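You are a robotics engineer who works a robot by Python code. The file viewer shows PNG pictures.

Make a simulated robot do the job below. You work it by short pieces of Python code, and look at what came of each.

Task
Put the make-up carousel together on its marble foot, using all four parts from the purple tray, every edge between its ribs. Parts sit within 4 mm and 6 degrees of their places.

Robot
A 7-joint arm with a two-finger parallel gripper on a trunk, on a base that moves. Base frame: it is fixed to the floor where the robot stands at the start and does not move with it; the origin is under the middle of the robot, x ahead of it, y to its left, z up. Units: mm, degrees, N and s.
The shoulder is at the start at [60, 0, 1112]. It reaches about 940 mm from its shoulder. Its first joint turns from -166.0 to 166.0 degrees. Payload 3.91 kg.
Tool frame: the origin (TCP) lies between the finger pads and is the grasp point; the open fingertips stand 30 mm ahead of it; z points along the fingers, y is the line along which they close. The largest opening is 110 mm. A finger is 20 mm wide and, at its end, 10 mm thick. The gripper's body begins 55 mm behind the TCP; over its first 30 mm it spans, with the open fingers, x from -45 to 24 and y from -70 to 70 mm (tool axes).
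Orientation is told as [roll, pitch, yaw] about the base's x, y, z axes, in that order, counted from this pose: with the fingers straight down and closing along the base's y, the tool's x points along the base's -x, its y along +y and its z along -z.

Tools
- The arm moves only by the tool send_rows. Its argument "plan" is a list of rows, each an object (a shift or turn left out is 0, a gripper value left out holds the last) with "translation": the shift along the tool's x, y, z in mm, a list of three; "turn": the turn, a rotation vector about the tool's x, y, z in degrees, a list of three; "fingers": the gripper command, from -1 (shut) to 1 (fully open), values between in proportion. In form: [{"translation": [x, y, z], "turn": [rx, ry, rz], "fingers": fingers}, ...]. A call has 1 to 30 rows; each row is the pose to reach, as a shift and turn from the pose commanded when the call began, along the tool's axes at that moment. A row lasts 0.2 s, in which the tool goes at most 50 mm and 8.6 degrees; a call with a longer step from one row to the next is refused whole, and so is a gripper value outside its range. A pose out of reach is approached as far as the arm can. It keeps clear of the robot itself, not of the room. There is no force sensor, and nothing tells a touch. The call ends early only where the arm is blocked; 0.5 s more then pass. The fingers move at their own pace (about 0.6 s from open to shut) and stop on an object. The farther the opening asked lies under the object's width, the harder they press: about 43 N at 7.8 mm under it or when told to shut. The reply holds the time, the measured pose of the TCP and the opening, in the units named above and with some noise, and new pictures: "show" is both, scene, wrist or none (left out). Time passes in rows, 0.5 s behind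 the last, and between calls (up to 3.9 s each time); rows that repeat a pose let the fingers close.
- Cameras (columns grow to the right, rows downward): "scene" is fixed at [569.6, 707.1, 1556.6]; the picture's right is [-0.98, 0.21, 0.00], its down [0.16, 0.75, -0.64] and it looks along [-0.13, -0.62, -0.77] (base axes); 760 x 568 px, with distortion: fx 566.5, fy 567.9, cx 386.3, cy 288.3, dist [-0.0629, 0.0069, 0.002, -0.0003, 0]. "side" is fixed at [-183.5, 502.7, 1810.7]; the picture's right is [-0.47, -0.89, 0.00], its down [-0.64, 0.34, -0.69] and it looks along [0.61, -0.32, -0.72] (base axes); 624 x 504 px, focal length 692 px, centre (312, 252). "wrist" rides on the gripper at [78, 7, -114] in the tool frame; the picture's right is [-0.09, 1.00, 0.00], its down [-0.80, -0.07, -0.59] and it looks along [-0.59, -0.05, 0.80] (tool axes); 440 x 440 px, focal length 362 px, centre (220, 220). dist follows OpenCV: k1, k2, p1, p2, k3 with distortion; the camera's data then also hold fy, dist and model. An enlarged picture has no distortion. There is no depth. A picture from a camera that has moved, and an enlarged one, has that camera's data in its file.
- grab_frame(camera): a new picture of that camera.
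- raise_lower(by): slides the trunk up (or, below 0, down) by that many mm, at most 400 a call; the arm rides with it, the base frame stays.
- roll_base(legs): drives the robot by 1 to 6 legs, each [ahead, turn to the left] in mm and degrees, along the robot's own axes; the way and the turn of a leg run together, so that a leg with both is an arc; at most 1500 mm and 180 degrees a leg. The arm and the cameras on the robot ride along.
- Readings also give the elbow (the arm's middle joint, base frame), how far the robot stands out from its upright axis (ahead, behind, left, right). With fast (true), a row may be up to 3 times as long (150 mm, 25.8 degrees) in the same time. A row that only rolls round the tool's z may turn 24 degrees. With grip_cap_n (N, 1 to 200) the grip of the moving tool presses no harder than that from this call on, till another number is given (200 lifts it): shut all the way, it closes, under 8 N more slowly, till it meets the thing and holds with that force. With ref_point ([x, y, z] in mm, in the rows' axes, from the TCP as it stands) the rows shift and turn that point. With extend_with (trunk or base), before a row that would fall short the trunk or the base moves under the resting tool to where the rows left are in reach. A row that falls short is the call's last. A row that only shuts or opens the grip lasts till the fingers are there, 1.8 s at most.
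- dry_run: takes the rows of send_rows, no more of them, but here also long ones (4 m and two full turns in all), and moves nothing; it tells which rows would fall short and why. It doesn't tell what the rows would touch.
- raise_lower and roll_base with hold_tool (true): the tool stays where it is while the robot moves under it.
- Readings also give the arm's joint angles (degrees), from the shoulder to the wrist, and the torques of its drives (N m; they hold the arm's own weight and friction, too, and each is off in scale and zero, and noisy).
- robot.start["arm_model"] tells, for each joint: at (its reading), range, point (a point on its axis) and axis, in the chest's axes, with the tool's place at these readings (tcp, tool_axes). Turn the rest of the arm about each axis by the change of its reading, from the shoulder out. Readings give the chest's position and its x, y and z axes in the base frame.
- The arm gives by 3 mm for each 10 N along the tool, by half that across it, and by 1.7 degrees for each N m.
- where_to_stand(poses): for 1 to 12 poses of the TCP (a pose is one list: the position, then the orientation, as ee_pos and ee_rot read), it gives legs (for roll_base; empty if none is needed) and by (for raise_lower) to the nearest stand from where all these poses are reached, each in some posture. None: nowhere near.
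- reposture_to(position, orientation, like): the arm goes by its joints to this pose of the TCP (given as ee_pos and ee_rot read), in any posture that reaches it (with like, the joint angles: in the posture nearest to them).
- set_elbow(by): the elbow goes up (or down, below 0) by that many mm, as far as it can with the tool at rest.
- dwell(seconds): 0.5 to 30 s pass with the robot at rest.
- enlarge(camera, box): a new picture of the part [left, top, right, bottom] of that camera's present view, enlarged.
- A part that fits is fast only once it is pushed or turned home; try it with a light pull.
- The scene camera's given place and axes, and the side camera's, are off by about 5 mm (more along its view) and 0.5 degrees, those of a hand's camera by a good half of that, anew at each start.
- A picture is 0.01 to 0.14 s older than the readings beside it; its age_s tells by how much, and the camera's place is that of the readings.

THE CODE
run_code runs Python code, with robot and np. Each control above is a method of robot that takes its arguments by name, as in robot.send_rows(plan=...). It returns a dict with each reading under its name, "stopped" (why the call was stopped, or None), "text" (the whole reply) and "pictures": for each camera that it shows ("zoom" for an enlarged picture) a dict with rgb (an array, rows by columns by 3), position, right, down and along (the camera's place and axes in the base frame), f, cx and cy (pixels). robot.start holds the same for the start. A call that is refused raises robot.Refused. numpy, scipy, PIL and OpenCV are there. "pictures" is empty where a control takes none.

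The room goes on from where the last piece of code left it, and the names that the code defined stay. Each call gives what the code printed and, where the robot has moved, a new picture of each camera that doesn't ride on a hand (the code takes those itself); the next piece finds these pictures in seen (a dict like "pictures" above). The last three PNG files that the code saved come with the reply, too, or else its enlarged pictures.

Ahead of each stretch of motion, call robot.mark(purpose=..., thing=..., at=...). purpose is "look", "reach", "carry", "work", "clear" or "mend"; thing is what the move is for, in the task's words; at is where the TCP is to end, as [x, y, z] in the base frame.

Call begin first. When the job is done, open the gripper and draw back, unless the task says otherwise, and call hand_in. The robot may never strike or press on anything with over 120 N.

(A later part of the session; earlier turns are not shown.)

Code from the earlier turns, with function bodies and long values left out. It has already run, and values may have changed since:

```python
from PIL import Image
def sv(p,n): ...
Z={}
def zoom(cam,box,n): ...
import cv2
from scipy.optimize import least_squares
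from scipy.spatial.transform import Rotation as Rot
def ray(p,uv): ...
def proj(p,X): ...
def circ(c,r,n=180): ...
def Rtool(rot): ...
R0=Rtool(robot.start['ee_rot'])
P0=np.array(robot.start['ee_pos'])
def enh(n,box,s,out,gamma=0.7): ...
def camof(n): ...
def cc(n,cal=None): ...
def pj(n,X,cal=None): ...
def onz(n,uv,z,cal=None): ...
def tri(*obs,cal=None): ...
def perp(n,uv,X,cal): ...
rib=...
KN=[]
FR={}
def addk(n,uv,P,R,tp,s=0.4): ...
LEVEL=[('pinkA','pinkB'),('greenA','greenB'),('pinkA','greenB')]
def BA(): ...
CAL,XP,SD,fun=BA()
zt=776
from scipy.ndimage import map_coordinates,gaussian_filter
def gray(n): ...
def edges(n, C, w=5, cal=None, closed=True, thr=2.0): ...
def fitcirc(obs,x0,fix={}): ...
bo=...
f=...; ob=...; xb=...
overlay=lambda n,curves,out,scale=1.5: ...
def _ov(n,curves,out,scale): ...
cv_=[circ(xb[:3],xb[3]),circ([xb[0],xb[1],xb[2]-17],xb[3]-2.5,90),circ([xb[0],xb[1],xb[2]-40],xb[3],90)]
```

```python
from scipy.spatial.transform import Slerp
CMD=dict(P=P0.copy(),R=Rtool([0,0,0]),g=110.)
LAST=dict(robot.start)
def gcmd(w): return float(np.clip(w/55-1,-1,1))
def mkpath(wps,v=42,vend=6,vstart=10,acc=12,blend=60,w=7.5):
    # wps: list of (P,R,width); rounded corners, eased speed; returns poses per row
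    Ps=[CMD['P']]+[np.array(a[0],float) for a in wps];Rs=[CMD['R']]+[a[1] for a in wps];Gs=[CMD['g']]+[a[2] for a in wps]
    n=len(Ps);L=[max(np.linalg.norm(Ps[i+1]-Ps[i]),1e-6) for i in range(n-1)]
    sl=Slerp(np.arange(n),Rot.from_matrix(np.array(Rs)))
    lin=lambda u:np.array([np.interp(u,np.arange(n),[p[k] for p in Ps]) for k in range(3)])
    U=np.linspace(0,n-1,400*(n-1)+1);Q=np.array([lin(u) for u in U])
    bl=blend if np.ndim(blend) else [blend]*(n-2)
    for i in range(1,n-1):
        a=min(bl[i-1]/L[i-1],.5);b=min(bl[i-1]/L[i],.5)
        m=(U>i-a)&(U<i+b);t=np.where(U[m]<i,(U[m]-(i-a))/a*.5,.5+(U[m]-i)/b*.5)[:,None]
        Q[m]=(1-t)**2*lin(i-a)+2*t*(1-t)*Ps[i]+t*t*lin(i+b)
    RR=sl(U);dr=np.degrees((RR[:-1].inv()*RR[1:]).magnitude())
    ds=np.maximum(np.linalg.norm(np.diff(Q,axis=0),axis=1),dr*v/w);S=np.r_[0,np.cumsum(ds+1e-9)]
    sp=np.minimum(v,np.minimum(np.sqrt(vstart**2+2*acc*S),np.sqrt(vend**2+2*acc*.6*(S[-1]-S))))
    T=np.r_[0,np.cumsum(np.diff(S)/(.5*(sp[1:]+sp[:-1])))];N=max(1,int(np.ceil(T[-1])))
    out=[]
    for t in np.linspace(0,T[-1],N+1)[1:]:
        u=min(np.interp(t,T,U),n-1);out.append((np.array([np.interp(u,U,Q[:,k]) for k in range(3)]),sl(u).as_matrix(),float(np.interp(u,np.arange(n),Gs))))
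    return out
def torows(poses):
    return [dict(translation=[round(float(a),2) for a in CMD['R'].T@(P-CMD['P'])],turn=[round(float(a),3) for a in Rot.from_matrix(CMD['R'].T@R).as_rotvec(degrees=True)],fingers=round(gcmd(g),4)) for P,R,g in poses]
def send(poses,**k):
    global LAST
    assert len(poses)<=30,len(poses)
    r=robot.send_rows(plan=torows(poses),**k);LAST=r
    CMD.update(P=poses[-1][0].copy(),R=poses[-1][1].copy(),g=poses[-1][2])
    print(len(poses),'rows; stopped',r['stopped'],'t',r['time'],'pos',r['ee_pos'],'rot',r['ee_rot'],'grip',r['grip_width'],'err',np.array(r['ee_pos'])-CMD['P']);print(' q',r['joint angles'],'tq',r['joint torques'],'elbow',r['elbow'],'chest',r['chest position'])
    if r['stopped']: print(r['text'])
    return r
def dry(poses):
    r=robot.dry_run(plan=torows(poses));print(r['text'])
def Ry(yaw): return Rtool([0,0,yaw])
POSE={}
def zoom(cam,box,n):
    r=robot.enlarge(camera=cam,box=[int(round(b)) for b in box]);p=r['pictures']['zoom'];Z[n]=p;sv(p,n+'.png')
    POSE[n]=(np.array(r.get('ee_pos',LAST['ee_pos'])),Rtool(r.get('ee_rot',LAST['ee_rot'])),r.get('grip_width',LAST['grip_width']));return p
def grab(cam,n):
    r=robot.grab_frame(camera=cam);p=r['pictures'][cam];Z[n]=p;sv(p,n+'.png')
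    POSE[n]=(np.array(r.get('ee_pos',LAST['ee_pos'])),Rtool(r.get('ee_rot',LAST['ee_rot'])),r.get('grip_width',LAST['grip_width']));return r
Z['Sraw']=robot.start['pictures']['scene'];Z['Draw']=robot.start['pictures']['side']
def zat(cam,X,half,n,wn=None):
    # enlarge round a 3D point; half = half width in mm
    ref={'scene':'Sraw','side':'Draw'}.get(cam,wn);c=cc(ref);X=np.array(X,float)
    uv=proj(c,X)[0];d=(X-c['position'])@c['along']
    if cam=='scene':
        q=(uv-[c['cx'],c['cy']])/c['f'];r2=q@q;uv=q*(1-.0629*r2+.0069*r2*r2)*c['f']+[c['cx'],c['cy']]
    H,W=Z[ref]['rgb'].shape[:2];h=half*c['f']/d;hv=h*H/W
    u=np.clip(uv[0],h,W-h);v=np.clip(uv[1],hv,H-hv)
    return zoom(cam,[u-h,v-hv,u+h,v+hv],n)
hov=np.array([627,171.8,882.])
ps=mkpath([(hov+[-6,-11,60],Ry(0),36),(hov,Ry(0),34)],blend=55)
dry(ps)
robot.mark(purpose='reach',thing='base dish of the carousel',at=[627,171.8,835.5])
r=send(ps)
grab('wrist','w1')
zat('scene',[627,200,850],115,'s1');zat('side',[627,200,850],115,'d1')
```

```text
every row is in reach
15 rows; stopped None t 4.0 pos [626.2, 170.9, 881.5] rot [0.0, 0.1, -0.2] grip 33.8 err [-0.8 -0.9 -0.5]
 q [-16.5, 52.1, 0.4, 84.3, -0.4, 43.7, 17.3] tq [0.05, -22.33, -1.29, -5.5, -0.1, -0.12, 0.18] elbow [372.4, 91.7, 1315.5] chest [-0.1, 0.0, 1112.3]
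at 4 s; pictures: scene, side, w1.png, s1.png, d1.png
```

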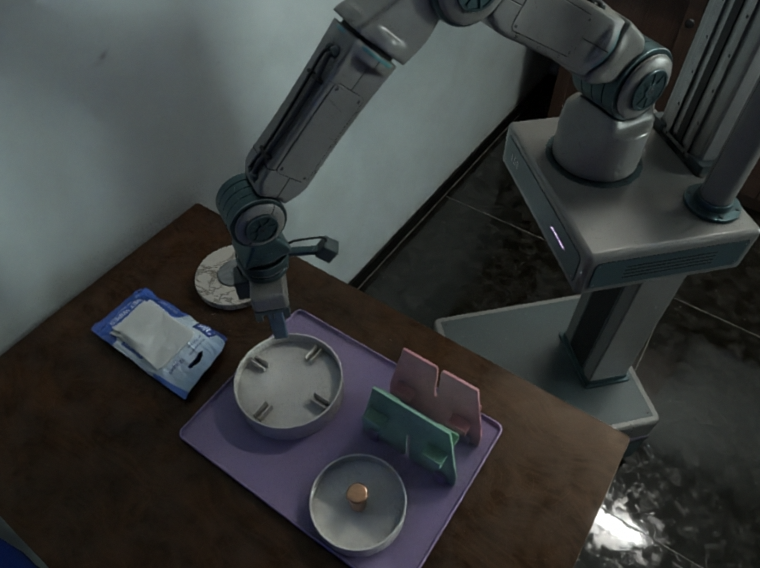

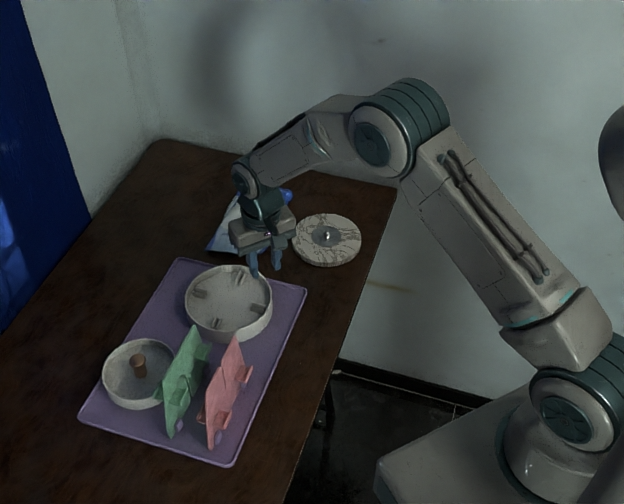

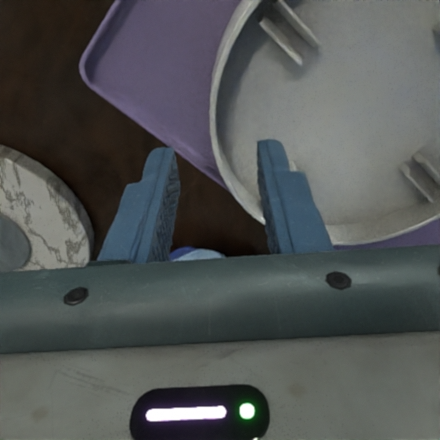

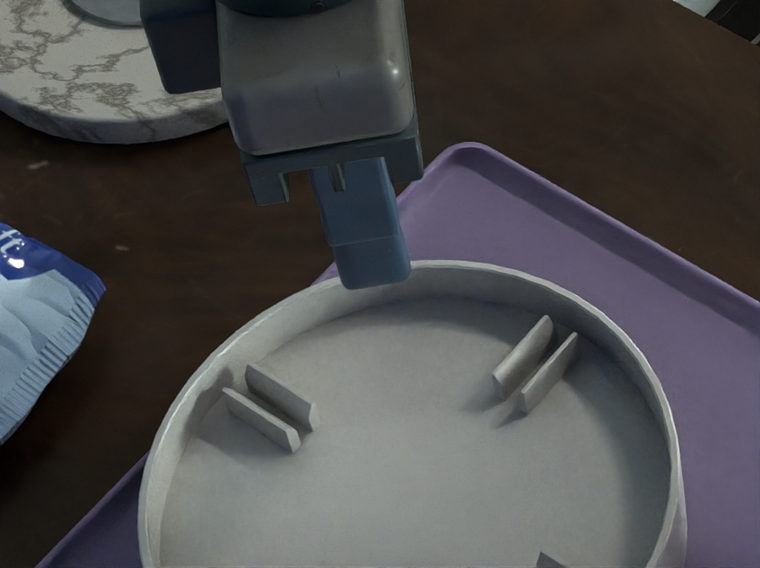

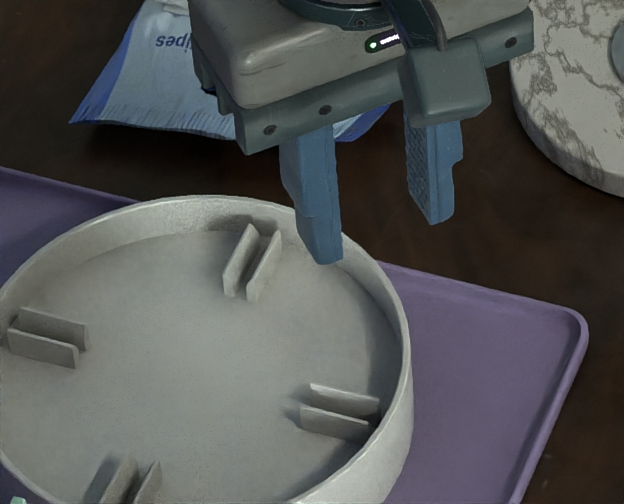

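```python
zoom('wrist',[235,0,345,110],'w1a');zoom('wrist',[140,120,300,280],'w1b');zat('side',[627,172,860],55,'d1b')
print(POSE['w1a'],POSE['w1'],Z['w1']['position'],Z['w1a']['position'],Z['w1b']['position'])
```

```text
(array([626.2, 170.9, 881.5]), array([[-1.,  0., -0.],
       [ 0.,  1.,  0.],
       [ 0.,  0., -1.]]), 33.8) (array([626.2, 170.9, 881.5]), array([[-1.,  0., -0.],
       [ 0.,  1.,  0.],
       [ 0.,  0., -1.]]), 33.8) [547.8 178.  996.5] [547.8 178.  996.5] [547.8 178.  996.5]
at 4 s; pictures: w1a.png, w1b.png, d1b.png
```

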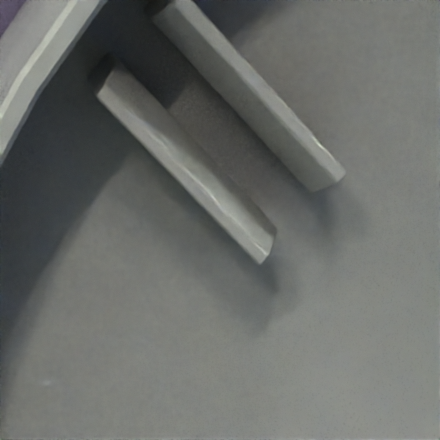

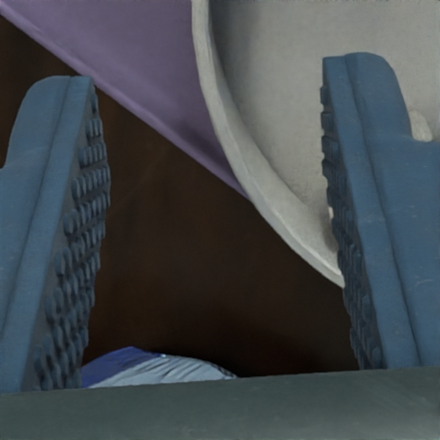

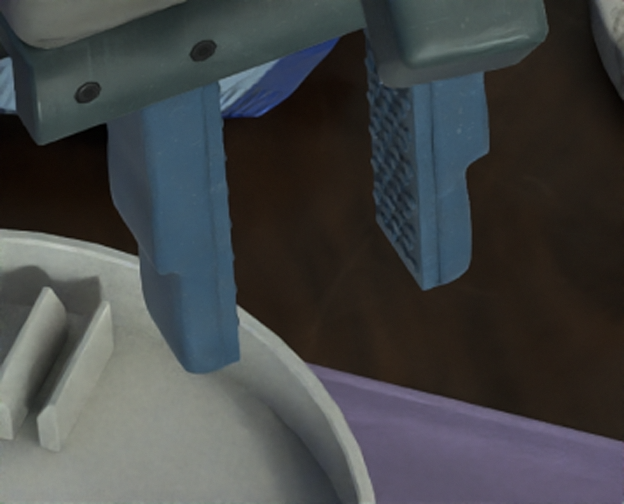

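```python
zoom('wrist',[360,130,440,210],'w1c');zoom('wrist',[300,243,374,317],'w1d');zoom('wrist',[40,260,114,334],'w1e')
```

```text
at 4 s; pictures: w1c.png, w1d.png, w1e.png
```

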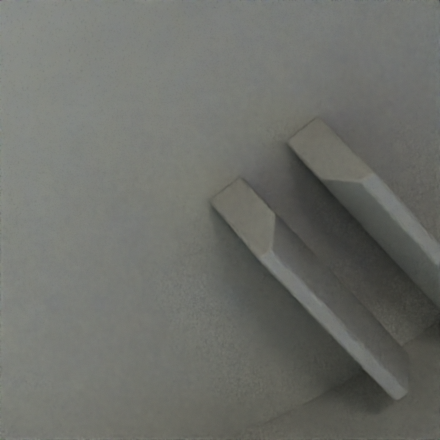

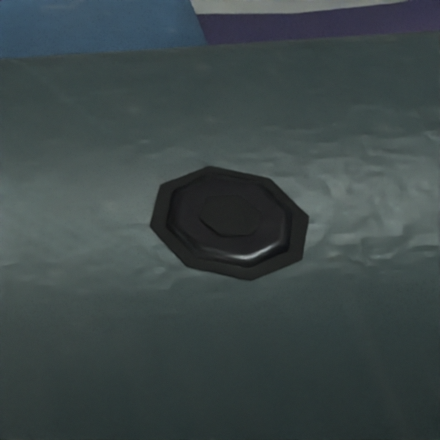

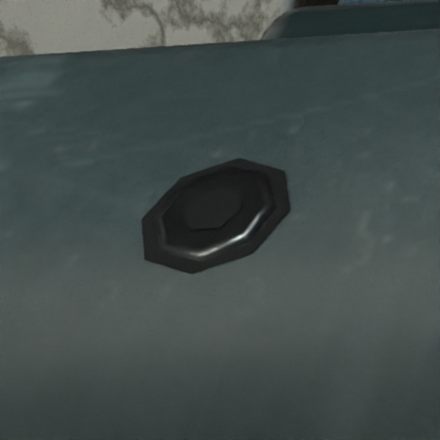

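```python
STOP={}
def camRt(p):
    R=np.stack([p['right'],p['down'],p['along']],1);u,_,vt=np.linalg.svd(R);return u@vt,np.array(p['position'])
def addstop(s,wn,rd=None):
    rd=rd or LAST
    STOP[s]=dict(P=np.array(rd['ee_pos']),R=Rtool(rd['ee_rot']),cam=camRt(Z[wn]),g=rd['grip_width'],cmd=(CMD['P'].copy(),CMD['R'].copy()))
addstop(0,'w0',robot.start);STOP[0]['cmd']=(P0,Ry(0));addstop(1,'w1')
def ext():
    t=np.mean([v['R'].T@(v['cam'][1]-v['P']) for v in STOP.values()]+[np.array([78,7,-114.])]*2,0)
    R=Rot.from_matrix([v['R'].T@v['cam'][0] for v in STOP.values()]).mean().as_matrix();return R,t
def tool(s):
    Re,te=ext();Rc,pc=STOP[s]['cam'];R=Rc@Re.T;return pc-R@te,R
print(ext(),tool(0)[0],tool(1)[0])
KN=[];TP={};CIR={}
def addk(n,uv,s,tp,sg=.4): KN.append((n,uv,s,np.array(tp,float),sg))
h=54.95
addk('g5',(272,95),0,(10,-h,30));addk('g5',(334,283),0,(-10,-h,30));addk('g4',(236,54),0,(10,h,30));addk('g4',(214,221),0,(-10,h,30))
addk('g2',(405,351),0,(10,-h,30),.7);addk('g2',(367,318),0,(-10,-h,30),.7);addk('g2',(130,459),0,(10,h,30),.9)
addk('g1',(288,302),0,(-10,-h,30),.7);addk('g1',(428,512),0,(10,h+9,30),1);addk('g1',(353,520),0,(-10,h+9,30),1)
h=16.95
addk('w1b',(91,76),1,(10,-h,30));addk('w1b',(323,57),1,(10,h,30))
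addk('d1b',(423,291),1,(10,-h,30),.5);addk('d1b',(376,221),1,(-10,-h,30),.7);addk('d1b',(240,361),1,(10,h,30),.5)
addk('s1',(411,279),1,(10,h+9,30),1);addk('s1',(344,290),1,(-10,h+9,30),1)
TP['sA']=[('g2',(237,236),0),('d1b',(89,91),1),('d1',(270,130),1)]
TP['sB']=[('g2',(293,216),0),('d1b',(203,50),1),('d1',(325,110),1),('w1d',(231,217),1)]
TP['sC']=[('g2',(424,168),0),('w1e',(213,209),1)]
TP0={'sA':[24,50,-62],'sB':[24,27,-62],'sC':[24,-27,-62]}
FR['b1o'].append(('w1a',(99,94)));FR['b1i'].append(('w1a',(262,262)));FR['b2i'].append(('w1a',(344,175)))
FR['d1i'].append(('w1c',(265,255)));FR['d2i'].append(('w1c',(367,178)));FR['d1o'].append(('w1c',(401,398)))
def BA():
    keys=list(FR);X0=np.array([tri(*FR[k])[0] for k in keys]);tk=list(TP);T={s:tool(s) for s in STOP};ck=list(CIR)
    nf=len(keys)*3;nt=len(tk)*3
    def unp(x): return x[:18].reshape(3,6),x[18:21],dict(zip(keys,x[21:21+nf].reshape(-1,3))),dict(zip(tk,x[21+nf:21+nf+nt].reshape(-1,3))),dict(zip(ck,x[21+nf+nt:].reshape(-1,4)))
    def res(x):
        cal,m,X,Tp,Ci=unp(x);o=[];C={}
        def cam(n):
            if n not in C:C[n]=cc(n,cal)
            return C[n]
        def pp(n,uv,Y):
            c=cam(n);d=Y-c['position'];z=d@c['along'];return [d@c['right']-(uv[0]-c['cx'])*z/c['f'],d@c['down']-(uv[1]-c['cy'])*z/c['f']]
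        o+=list((cal[:2]/[3,3,5,.35,.35,.35]).ravel())+list(cal[2]/[2,2,3,.3,.3,.3])+list(m/[.7,.7,1.])
        for n,uv,s,tp,sg in KN: o+=list(np.array(pp(n,uv,T[s][0]+T[s][1]@(tp+m*[np.sign(tp[0]),np.sign(tp[1]),1])))/sg)
        for k in tk:
            for n,uv,s in TP[k]: o+=list(np.array(pp(n,uv,T[s][0]+T[s][1]@Tp[k]))/.4)
        for k in keys:
            for n,uv in FR[k]: o+=list(np.array(pp(n,uv,X[k]))/0.5)
        for a,b in LEVEL: o.append((X[a][2]-X[b][2])/0.5)
        for k in ck:
            q=Ci[k]
            for n,pts in CIR[k][1]:
                c=cam(n);d=np.outer((pts[:,0]-c['cx'])/c['f'],c['right'])+np.outer((pts[:,1]-c['cy'])/c['f'],c['down'])+c['along']
                P=c['position']+d*((q[2]-c['position'][2])/d[:,2])[:,None]
                o+=list((np.hypot(P[:,0]-q[0],P[:,1]-q[1])-q[3])/(.3*np.sqrt(max(1,len(pts)/8))))
        return np.array(o)
    s=least_squares(res,np.r_[CAL.ravel(),0,0,0,X0.ravel(),np.ravel([TP0[k] for k in tk]),np.ravel([CIR[k][0] for k in ck])],loss='soft_l1',x_scale='jac')
    sd=np.sqrt(np.diag(np.linalg.inv(s.jac.T@s.jac)))
    return unp(s.x),unp(sd),s.fun
(CAL,MI,XP,TPv,Ci),sd,fun=BA();print(CAL,MI,TPv);print(fun[:80])
for k in XP:print(k,XP[k],sd[2][k])
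xb,f=fitcirc(ob,xb);print(xb)
overlay('w1',[circ(xb[:3],xb[3])],'o1.png',2.4)
```

```text
(array([[-0.09, -0.8 , -0.59],
       [ 1.  , -0.07, -0.05],
       [-0.  , -0.59,  0.8 ]]), array([  78.43,    6.61, -114.33])) [ 445.68 -169.84 1099.88] [626.06 171.16 882.07]
[[-0.22 -0.88  7.98  0.02 -0.23 -0.02]
 [-0.02  0.2   4.52 -0.01  0.18 -0.02]
 [ 0.38  1.74  3.64 -0.06  0.4  -0.2 ]] [-0.16  0.93 -0.2 ] {'sA': array([ 22.81,  45.69, -63.74]), 'sB': array([ 23.29,  25.27, -64.18]), 'sC': array([ 21.91, -26.48, -62.82])}
[-0.07 -0.29  1.6   0.05 -0.67 -0.07 -0.01  0.07  0.9  -0.03  0.51 -0.07  0.19  0.87  1.21 -0.2   1.33 -0.66 -0.23  1.32 -0.2  -0.02 -0.15  0.17
  0.14 -0.02  0.19 -0.23 -0.2   0.08  0.16 -0.31 -0.25 -0.04 -0.83 -0.38  0.15 -0.17  0.06  0.78  0.09  0.18 -0.22  0.04  0.12  0.26  0.21  0.08
 -0.4   0.04 -0.01 -0.19  0.04  0.37 -0.01  0.    0.   -0.23  0.29  0.22 -0.29 -0.12 -0.01  0.01  0.24  0.22 -0.07  0.06  0.18  0.02  0.21 -0.03
  0.2  -0.19  0.05  0.31  0.16  0.18  0.08  0.25]
pin [700.23  -0.19 812.93] [0.84 0.87 1.58]
knob [554.9  443.45 837.59] [0.76 0.59 1.65]
pinkA [461.97 298.03 922.74] [0.66 0.65 1.36]
pinkB [385.32 377.52 923.01] [0.93 0.69 1.44]
greenA [512.46 346.89 922.52] [0.69 0.61 1.37]
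greenB [435.53 426.71 922.65] [0.75 0.63 1.36]
a1o [671.17 193.04 816.23] [0.76 0.67 1.57]
a2o [679.38 201.07 816.28] [0.76 0.66 1.56]
a1i [652.47 214.08 816.19] [0.97 0.78 3.05]
b1o [577.78 194.32 816.18] [0.46 0.41 1.35]
b1i [597.09 212.95 814.73] [0.49 0.4  1.37]
b2o [569.6  202.77 816.52] [0.62 0.64 1.49]
b2i [588.66 221.46 815.78] [0.58 0.44 1.32]
c1i [590.36 277.08 814.04] [0.65 0.59 1.5 ]
c1o [570.72 296.78 816.1 ] [0.66 0.6  1.54]
c2i [598.06 284.88 814.53] [0.66 0.58 1.5 ]
c2o [578.76 304.59 816.04] [0.66 0.59 1.52]
d1i [661.85 276.51 815.49] [0.66 0.42 1.32]
d1o [681.19 294.87 815.95] [0.63 0.42 1.3 ]
d2i [653.65 284.25 815.95] [0.61 0.52 1.33]
d2o [673.86 302.26 815.1 ] [0.79 0.6  1.58]
[625.35 248.74 820.98  80.79]
at 4 s; pictures: o1.png
```

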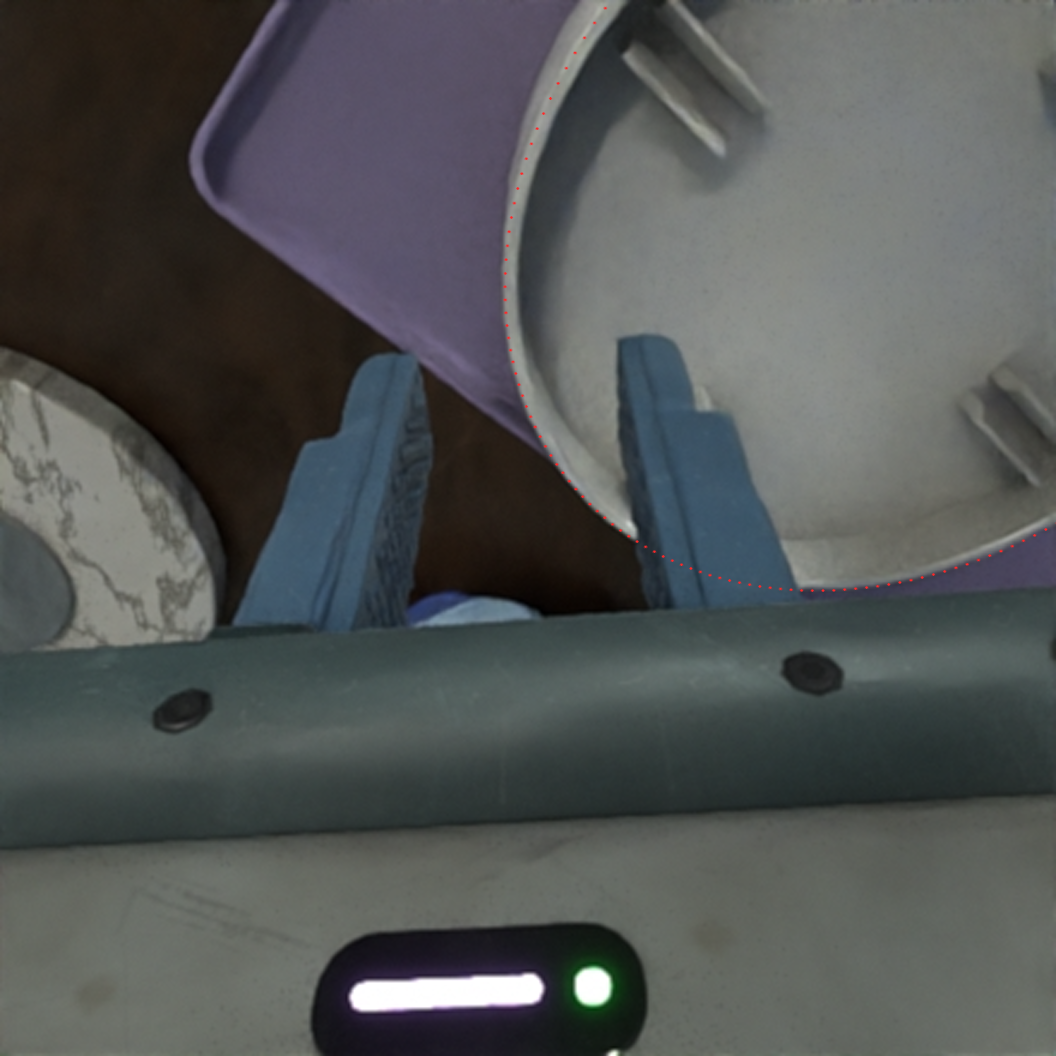

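```python
zoom('wrist',[180,0,330,150],'w1f');zoom('wrist',[320,150,440,270],'w1g');zoom('wrist',[180,110,300,230],'w1h')
```

```text
at 4 s; pictures: w1f.png, w1g.png, w1h.png
```

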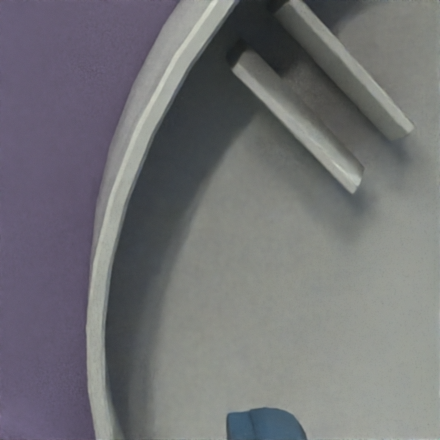

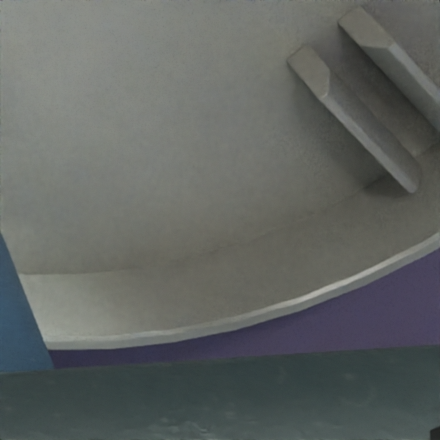

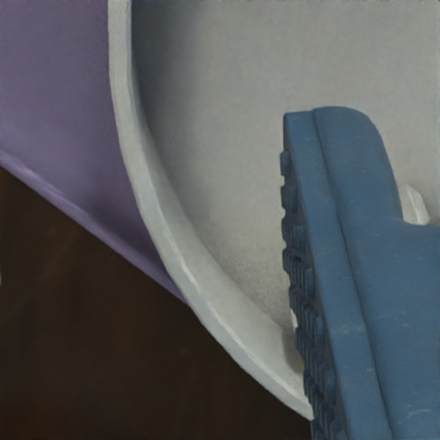

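```python
CIR['base']=(xb,ob+[('w1f',np.array([(214,0),(160,77),(128,148),(102,230),(86,330),(93,425)],float)),('w1g',np.array([(60,349),(150,345),(250,325),(350,291),(430,252)],float)),('w1h',np.array([(108,30),(118,135),(150,240),(205,325),(290,403)],float))])
(CAL,MI,XP,TPv,Ci),sd,fun=BA();print(CAL,MI,Ci,sd[4]);print(fun[-16:])
for k in list(XP)[:6]:print(k,XP[k],sd[2][k])
xb=Ci['base']
print('floor',tri(('w1c',(209,201)),('base4',(186,208))),tri(('w1c',(317,117)),('base3',(302,401)),('base4',(175,228))))
zf=803.5
fl=[onz('w1c',q,zf) for q in[(209,201),(240,177),(287,142),(317,117)]];print(fl,[np.linalg.norm(fl[i+1]-fl[i]) for i in range(3)])
print('inner rim',fitcirc([('w1f',[(238,0),(180,90),(143,160),(118,240),(106,330)]),('w1h',[(130,30),(140,150),(180,245)])],xb,fix={0:xb[0],1:xb[1],2:xb[2]}))
print('floor circ',fitcirc([('w1g',[(40,273),(100,272),(290,220),(365,187),(430,149)])],xb-[0,0,17,3],fix={0:xb[0],1:xb[1],3:77.6}))
print('bottom',fitcirc([('base3',[(370,555),(250,528),(500,530),(600,447)]),('base4',[(280,491),(420,468),(500,415)])],xb-[0,0,38,0],fix={0:xb[0],1:xb[1],3:xb[3]}))
fo=[('foot1',[(255,278),(362,197),(449,255),(340,342)]),('foot2',[(215,226),(305,162),(397,228),(305,292)]),('w0foot',[(167,265),(240,334),(290,171),(200,203)])]
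print('disc',*fitcirc(fo,[700,0,800,30]))
```

```text
[[-0.9  -1.04  7.82  0.01 -0.19 -0.05]
 [ 0.72 -0.15  4.79 -0.03  0.15 -0.03]
 [ 0.51  1.71  3.87 -0.06  0.37 -0.2 ]] [-0.16  0.88 -0.17] {'base': array([625.23, 248.6 , 820.8 ,  80.8 ])} {'base': array([0.4 , 0.21, 1.13, 0.13])}
[-0.09  1.22  0.14 -0.33  0.51  0.2  -0.41  0.12 -0.13  0.24  0.09  0.12  0.05  0.9  -0.48 -2.13]
pin [700.22  -0.32 812.72] [0.81 0.82 1.51]
knob [554.87 443.3  837.33] [0.73 0.56 1.6 ]
pinkA [461.94 297.79 922.55] [0.63 0.61 1.32]
pinkB [385.23 377.29 922.82] [0.92 0.66 1.4 ]
greenA [512.45 346.67 922.31] [0.66 0.59 1.34]
greenB [435.49 426.49 922.45] [0.71 0.6  1.32]
floor (array([664.09, 277.24, 799.34]), [0.5, 0.5]) (array([653.56, 284.78, 803.27]), [0.3, 0.4, 0.5])
[array([662.19, 275.39, 803.5 ]), array([659.55, 278.11, 803.5 ]), array([655.79, 282.18, 803.5 ]), array([653.12, 284.66, 803.5 ])] [np.float64(3.7901293180816054), np.float64(5.547022252858032), np.float64(3.6441137063255082)]
inner rim (array([625.23, 248.6 , 820.8 ,  77.89]), array([ 0.33, -0.14,  0.19, -0.  , -0.25, -0.  ,  0.31, -0.6 ]))
floor circ (array([625.23, 248.6 , 803.57,  77.6 ]), array([-0.23,  0.04, -0.72,  0.11,  0.68]))
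bottom (array([625.23, 248.6 , 783.46,  80.8 ]), array([-0.08, -0.61,  1.74,  0.15, -0.05,  0.21, -0.84]))
disc [700.13  -0.52 798.22  30.07] [-0.34 -0.11  0.16  0.42 -0.38  0.36 -0.12 -0.14 -0.18  0.18 -0.1   0.63]
at 4 s; pictures: none, as the robot has not moved
```

```python
OFF=np.array([-.8,-.6,0.])
G1=np.array([625.2,169.2,836.5])
robot.mark(purpose='reach',thing='base dish of the carousel',at=G1.tolist())
ps=mkpath([(G1-OFF,Ry(0),22)],v=20,vend=4)
ps+=[(G1-OFF,Ry(0),0.)]
r=send(ps)
grab('wrist','w2');addstop(2,'w2');print(tool(2)[0],Rot.from_matrix(tool(2)[1]@np.diag([-1,1,-1.])).as_euler('xyz',degrees=True))
zat('scene',[625,240,815],110,'s2');zat('side',[625,240,815],110,'d2')
```

```text
5 rows; stopped None t 5.6 pos [624.3, 170.9, 839.5] rot [0.0, 0.2, -0.2] grip 2.0 err [-1.7  1.1  3. ]
 q [-16.5, 56.7, 0.4, 83.7, -0.4, 39.7, 17.2] tq [0.61, -21.66, -1.13, -5.43, -0.03, -0.07, 0.15] elbow [383.7, 98.0, 1289.7] chest [-0.1, -0.1, 1112.3]
[624.21 171.17 838.27] [-0.07  0.17 -0.14]
at 6 s; pictures: scene, side, w2.png, s2.png, d2.png
```

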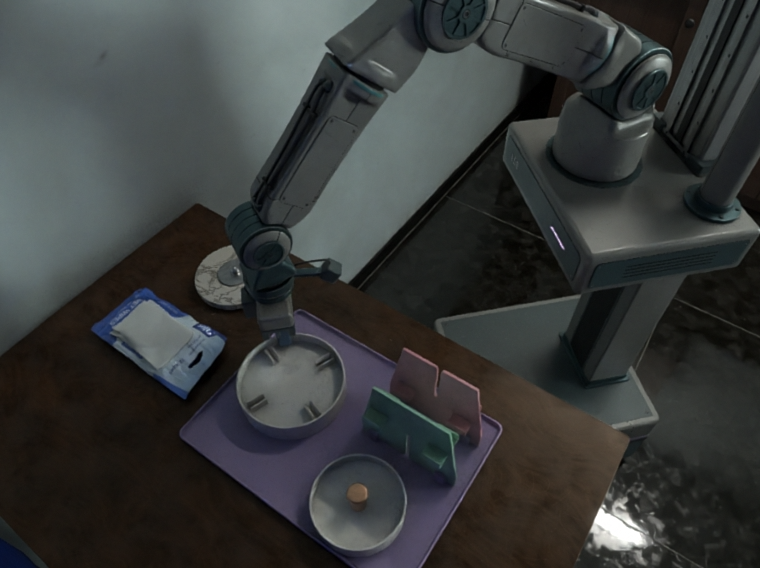

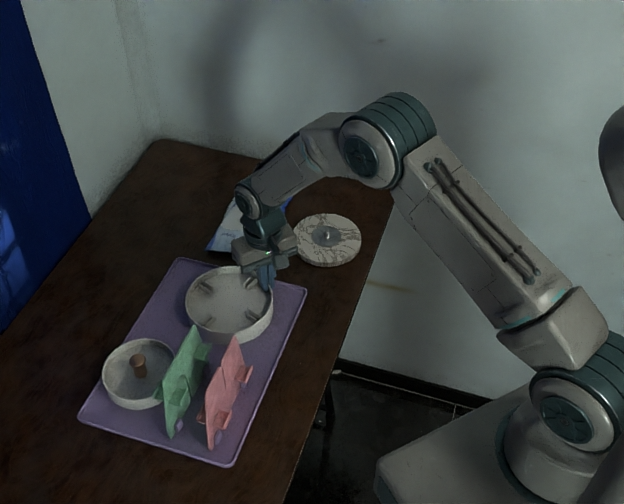

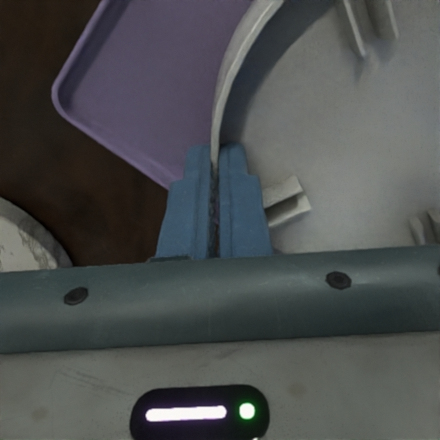

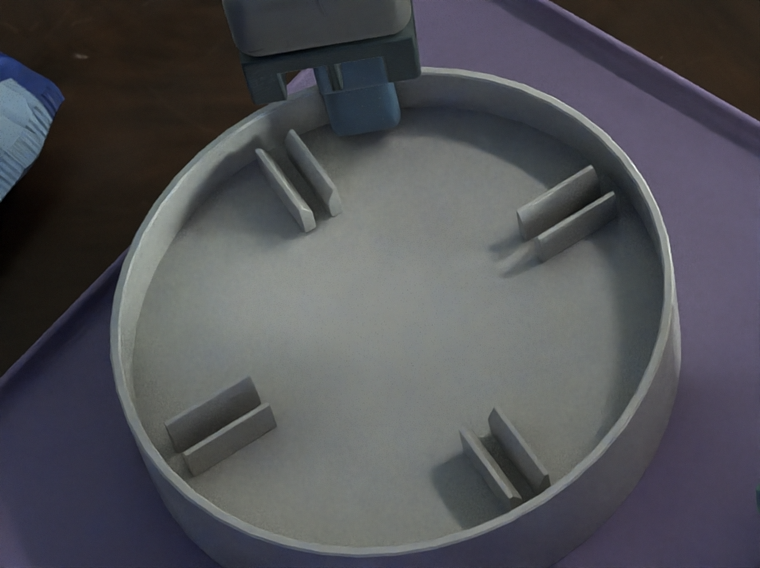

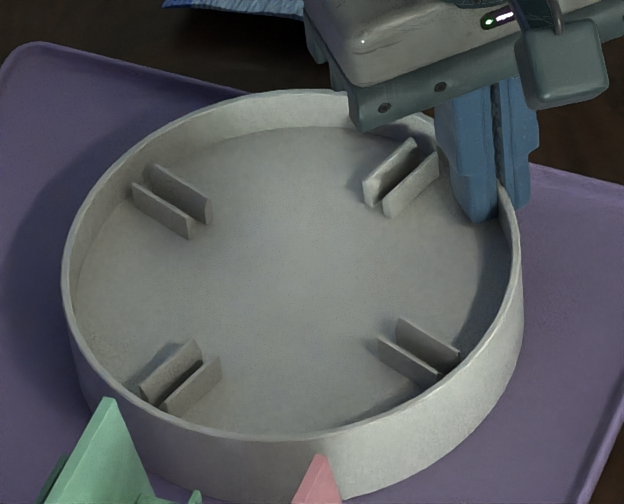

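```python
def ribpt(k):
    a={'d':0,'c':90,'b':180,'a':270}[k[0]];sg={'d1':-1,'d2':1,'c2':-1,'c1':1,'b2':-1,'b1':1,'a1':-1,'a2':1}[k[:2]]
    return Rot.from_euler('z',a,degrees=True).apply([45.3 if k[2]=='i' else 72.1,6.0*sg,-4.9])
def PR(x): return np.array(x[:3]),Rot.from_euler('xyz',x[3:6],degrees=True).as_matrix()
def circres(n,pts,P,R,z,rad):
    c=cc(n);pts=np.array(pts,float);d=np.outer((pts[:,0]-c['cx'])/c['f'],c['right'])+np.outer((pts[:,1]-c['cy'])/c['f'],c['down'])+c['along']
    o=R.T@(c['position']-P);d=d@R;Q=o+d*((z-o[2])/d[:,2])[:,None];return np.hypot(Q[:,0],Q[:,1])-rad
def fitpose(x0,pts=(),circs=(),tilt_sd=None,verbose=True):
    def res(x):
        P,R=PR(x);o=[]
        for n,uv,m in pts:o+=list(perp(n,uv,P+R@np.array(m,float),None)/.5)
        for n,e,z,rad in circs:
            if len(e):o+=list(circres(n,e,P,R,z,rad)/(.3*np.sqrt(max(1,len(e)/10))))
        if tilt_sd:o+=list(x[3:5]/tilt_sd)
        return np.array(o)
    s=least_squares(res,x0,loss='soft_l1')
    if verbose:print('pose',s.x,'rms',round(float(np.sqrt(np.mean(s.fun**2))),2),'max',round(float(abs(s.fun).max()),1),len(s.fun))
    return s.x
def W(x,C): P,R=PR(x);return P+np.array(C,float)@R.T
def fitdish(x0,picks,names,rad=80.8,w=(6,3,3)):
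    pts=[(n,uv,ribpt(k)) for n,d in picks.items() for k,uv in d.items()]
    x=fitpose(x0,pts,tilt_sd=2) if pts else np.array(x0,float)
    for ww in w:
        x=fitpose(x,pts,[(n,edges(n,W(x,circ([0,0,0],rad)),ww),0,rad) for n in names])
    return x
def dishcurves(x):
    return [W(x,circ([0,0,0],80.8))]+[W(x,np.linspace(ribpt(a+b+'i'),ribpt(a+b+'o'),5)) for a in'abcd' for b in'12']
x0d=fitdish([625,248,820,0,0,44],{'base3':{k:v[0] for k,v in rib.items()},'base4':{k:v[1] for k,v in rib.items() if k!='a2i'}},['base3','base4'],w=(3,))
x2=fitdish([623,248,820,0,0,24],{'s2':dict(a1o=(291,130),a2o=(258,149),b1o=(591,166),b1i=(517,211),b2o=(612,191),b2i=(537,238),c1i=(495,408),c2i=(462,429),d1i=(249,377),d2i=(268,403),d1o=(165,424),d2o=(182,453)),
 'd2':dict(d1o=(154,164),d2o=(135,182),a2o=(413,138),a1o=(436,152),b1i=(398,318),b2i=(378,336),c2i=(194,340),c1i=(218,357))},['s2','d2'])
overlay('s2',dishcurves(x2),'o1.png');overlay('w2',dishcurves(x2),'o2.png',2)
Pt,Rt=tool(2);print('in tool',Rt.T@(x2[:3]-Pt))
```

```text
pose [625.23 248.63 820.43  -0.15   0.01  44.16] rms 1.29 max 4.7 64
pose [625.22 248.6  820.6   -0.2   -0.09  44.18] rms 0.55 max 4.8 396
pose [621.88 248.59 819.88  -0.24  -0.05  25.13] rms 0.94 max 2.1 42
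pose [621.71 248.91 820.7    0.03  -0.06  25.14] rms 0.53 max 2.5 369
pose [621.72 248.91 820.78  -0.07   0.03  25.11] rms 0.44 max 2.4 364
pose [621.72 248.91 820.77  -0.07   0.03  25.11] rms 0.44 max 2.4 365
in tool [ 2.63 77.75 17.4 ]
at 6 s; pictures: o1.png, o2.png
```

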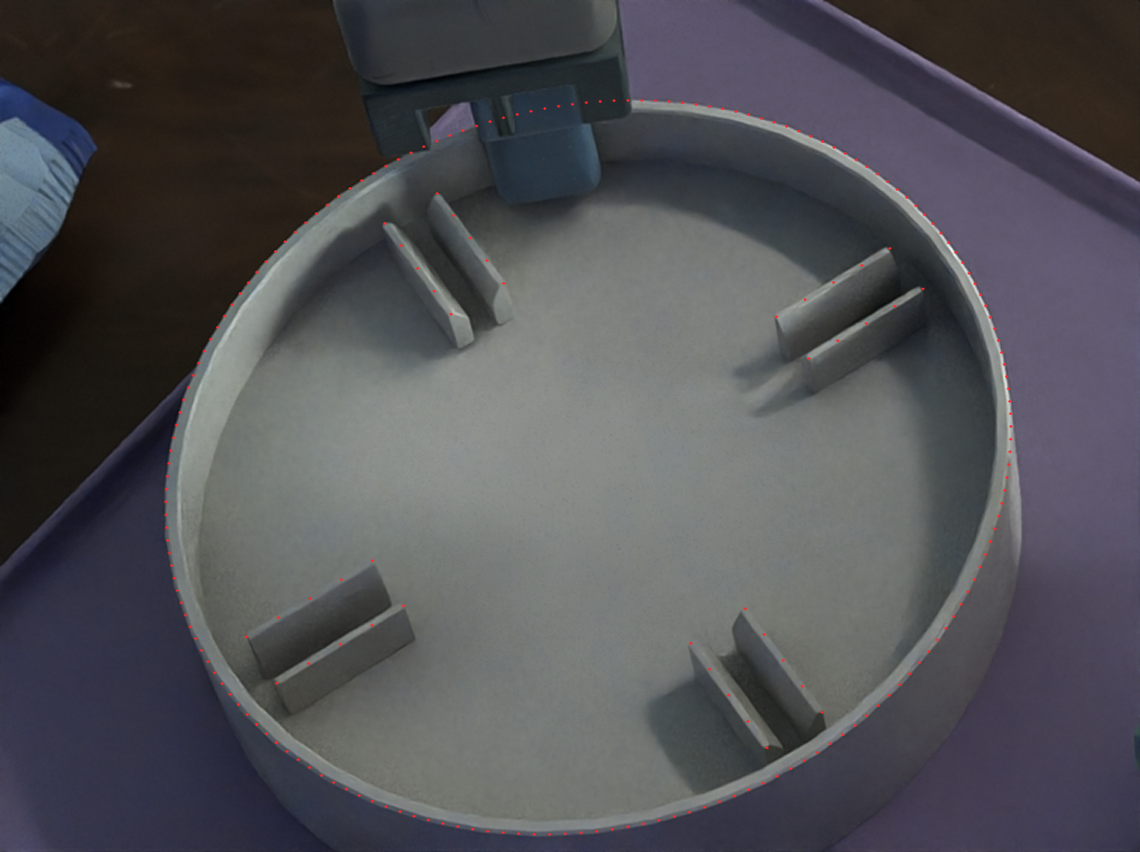

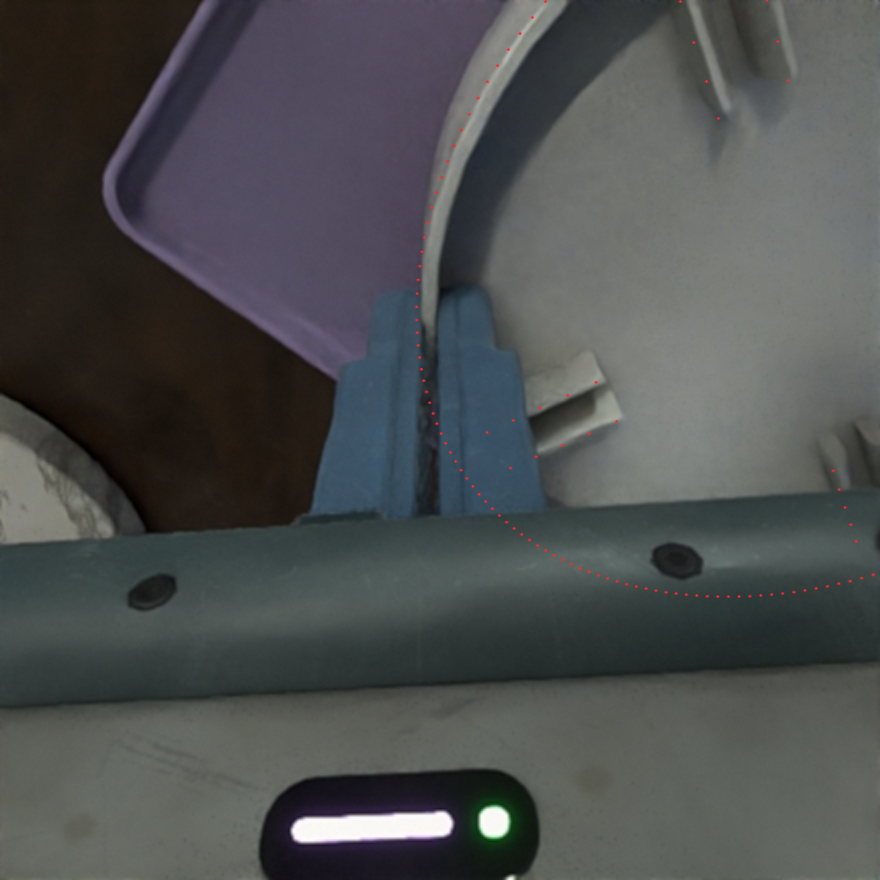

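```python
PIN=np.array([700.2,-0.4,812.7])
H1=np.array([702.8,-79.8,879.])
robot.mark(purpose='carry',thing='base dish onto the marble foot',at=[702.8,-79.8,851.5])
ps=mkpath([(CMD['P']+[0,0,58],Ry(0),0),(H1-OFF+[0,0,14],Ry(0),0),(H1-OFF,Ry(0),0)],v=32,vstart=6,acc=9,blend=[35,30],vend=4)
r=send(ps)
grab('wrist','w3');addstop(3,'w3');print(tool(3)[0],Rot.from_matrix(tool(3)[1]@np.diag([-1,1,-1.])).as_euler('xyz',degrees=True))
zat('scene',[700,0,840],125,'s3');zat('side',[700,0,840],115,'d3')
```

```text
14 rows; stopped None t 8.8 pos [702.6, -80.5, 880.1] rot [-0.2, 0.2, -0.3] grip 2.0 err [-1.  -1.3  1.1]
 q [7.5, 59.9, 1.0, 67.7, -1.3, 52.6, -6.0] tq [0.04, -24.22, -1.23, -6.91, 0.0, -0.23, 0.18] elbow [404.5, -45.4, 1269.7] chest [0.2, -0.1, 1112.3]
[701.21 -80.23 881.06] [-0.26  0.2  -0.26]
at 9 s; pictures: scene, side, w3.png, s3.png, d3.png
```

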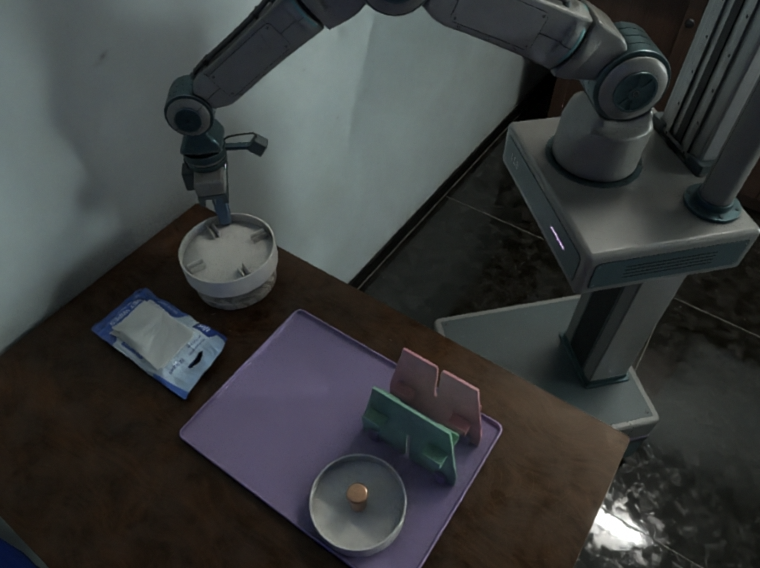

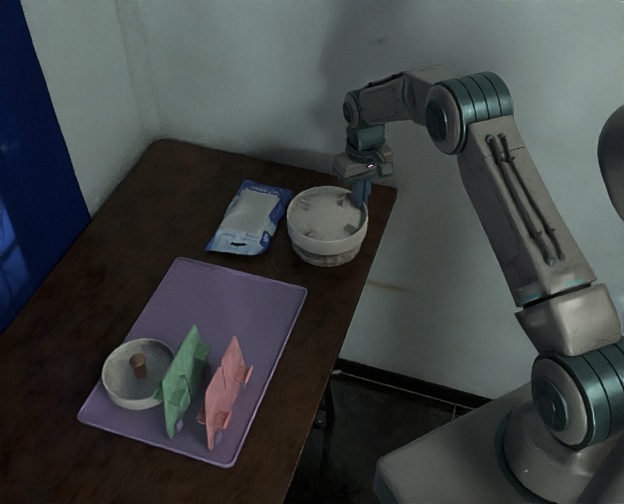

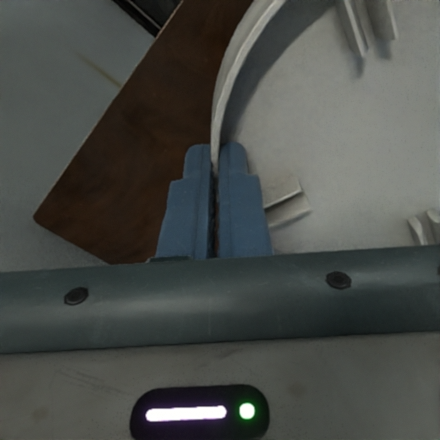

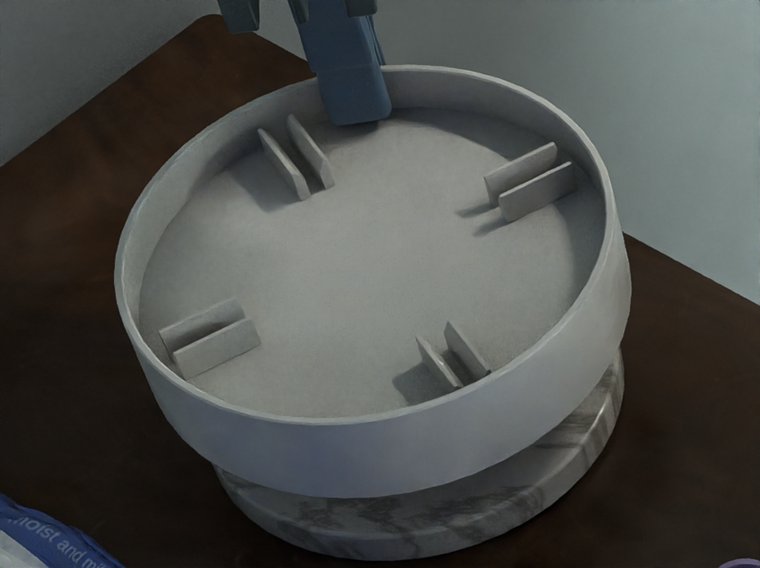

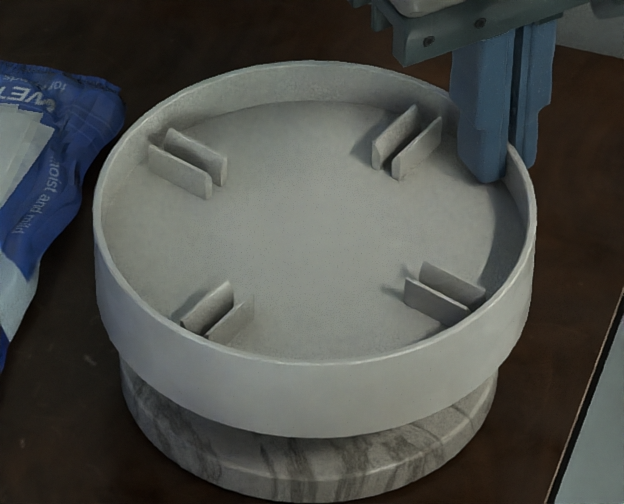

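```python
x3=fitdish([700,0,862,0,0,25],{'s3':dict(a1o=(290,114),a2o=(260,128),b1o=(553,142),b1i=(485,177),b2o=(570,161),b2i=(500,195),c1i=(449,321),c2i=(418,336),d1i=(234,297),d2i=(249,316),d1o=(158,331),d2o=(173,350)),
 'd3':dict(d1o=(170,128),d2o=(150,143),a2o=(414,104),a1o=(440,115),b1i=(423,261),b2i=(406,278),c2i=(228,281))},['s3','d3'])
overlay('s3',dishcurves(x3),'o1.png');overlay('d3',dishcurves(x3),'o2.png')
print('socket',W(x3,[0,0,-37.5]),'pin',PIN)
# foot centre from pin and disc edges
xd=np.array([700.1,-.5,798.2,30.07])
for it in range(2):
    xd,f=fitcirc([(n,edges(n,circ(xd[:3],xd[3]),3)) for n in('foot1','foot2')],xd);print(xd,f.std())
print(tri(*FR['pin'][:2]))
```

```text
pose [700.04  -1.51 863.36  -0.78  -0.05  24.97] rms 0.94 max 2.4 40
pose [699.95  -1.22 863.71  -0.55   0.08  24.89] rms 0.55 max 2.4 331
pose [699.87  -1.21 863.68  -0.62   0.02  24.93] rms 0.38 max 2.4 353
pose [699.85  -1.23 863.65  -0.63  -0.01  24.95] rms 0.36 max 2.4 351
socket [700.03  -1.6  826.15] pin [700.2  -0.4 812.7]
[700.16  -0.6  798.48  30.05] 0.27089135274373544
[700.19  -0.66 798.45  30.07] 0.28266181919938754
(array([699.95,   0.09, 813.17]), [0.0, 0.0])
at 9 s; pictures: o1.png, o2.png
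```

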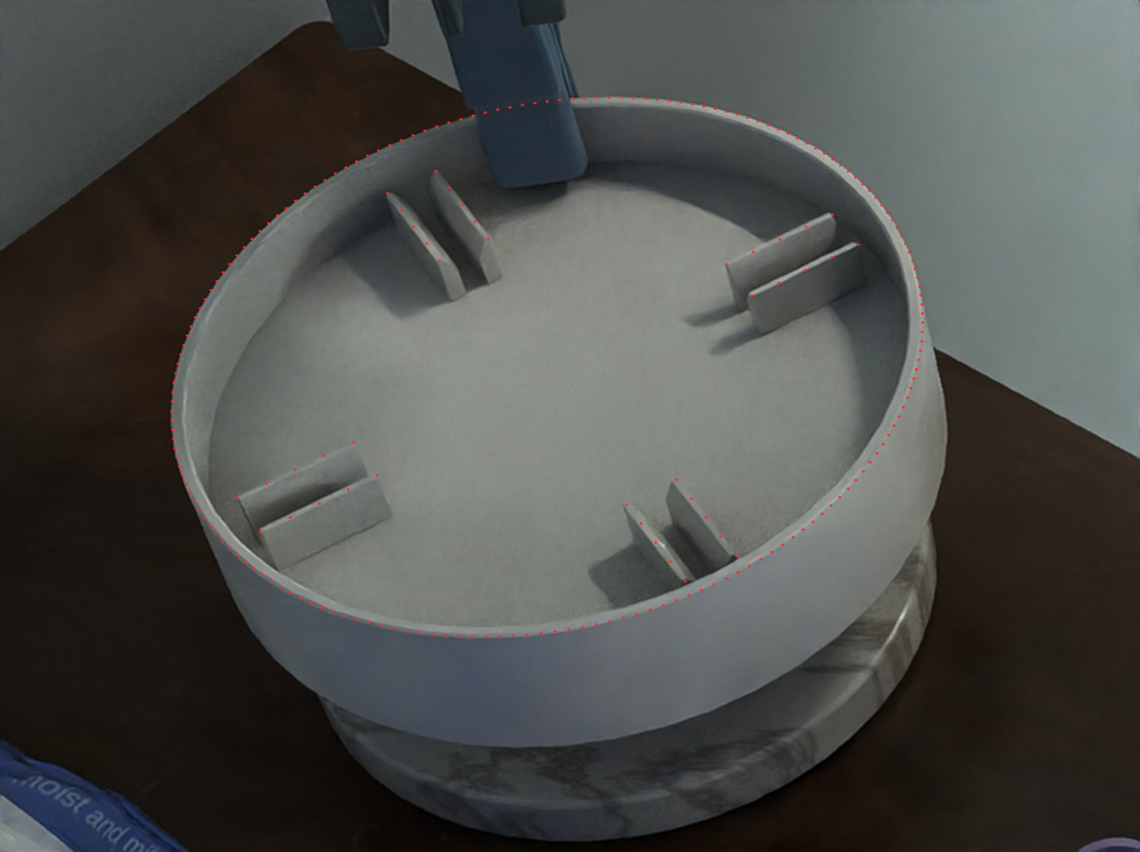

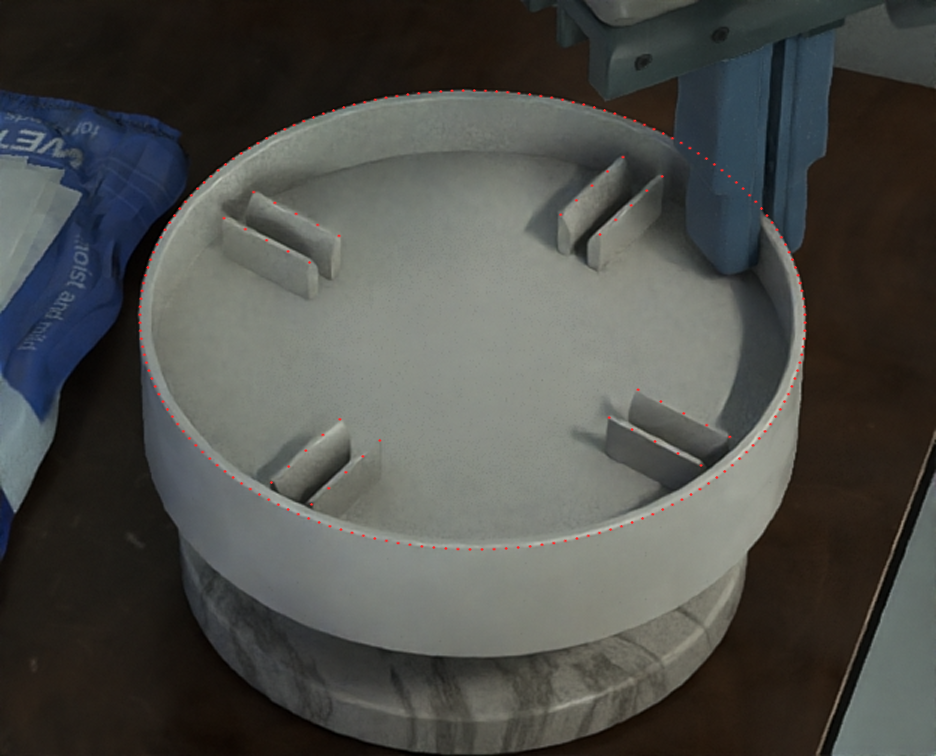

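```python
robot.mark(purpose='carry',thing='base dish onto the marble foot',at=[702.8,-79.2,850.5])
Pc=CMD['P'].copy();R1=Rtool([.55,0,0])
ps=mkpath([(Pc+[.1,.65,-9],R1,0),(Pc+[.1,.65,-30],R1,0)],v=7,vstart=5,vend=3,blend=3)
r=send(ps)
grab('wrist','w4');addstop(4,'w4');print(tool(4)[0])
zat('scene',[700,0,820],125,'s4');zat('side',[700,0,820],115,'d4')
x4=fitdish([700.1,-.4,836,0,0,25],{},['s4','d4'])
overlay('s4',dishcurves(x4),'o1.png');overlay('d4',dishcurves(x4),'o2.png')
```

```text
5 rows; stopped None t 10.1 pos [703.3, -79.0, 851.8] rot [0.6, 0.0, 0.0] grip 2.0 err [-0.4  -0.45  2.8 ]
 q [7.9, 63.0, 1.4, 66.5, -1.0, 50.6, -6.6] tq [-0.72, -22.02, 0.4, -5.39, 0.42, -0.24, 0.21] elbow [412.4, -46.2, 1250.5] chest [-1.3, 0.1, 1111.4]
[703.5  -78.96 852.79]
pose [ 700.47   -0.42  836.62    0.39    0.33 1005.23] rms 0.26 max 1.7 346
pose [ 700.5    -0.42  836.61    0.38    0.36 1002.93] rms 0.15 max 0.8 344
pose [ 700.5    -0.42  836.61    0.42    0.28 1013.35] rms 0.14 max 0.8 344
at 10 s; pictures: scene, side, d4.png, o1.png, o2.png
```

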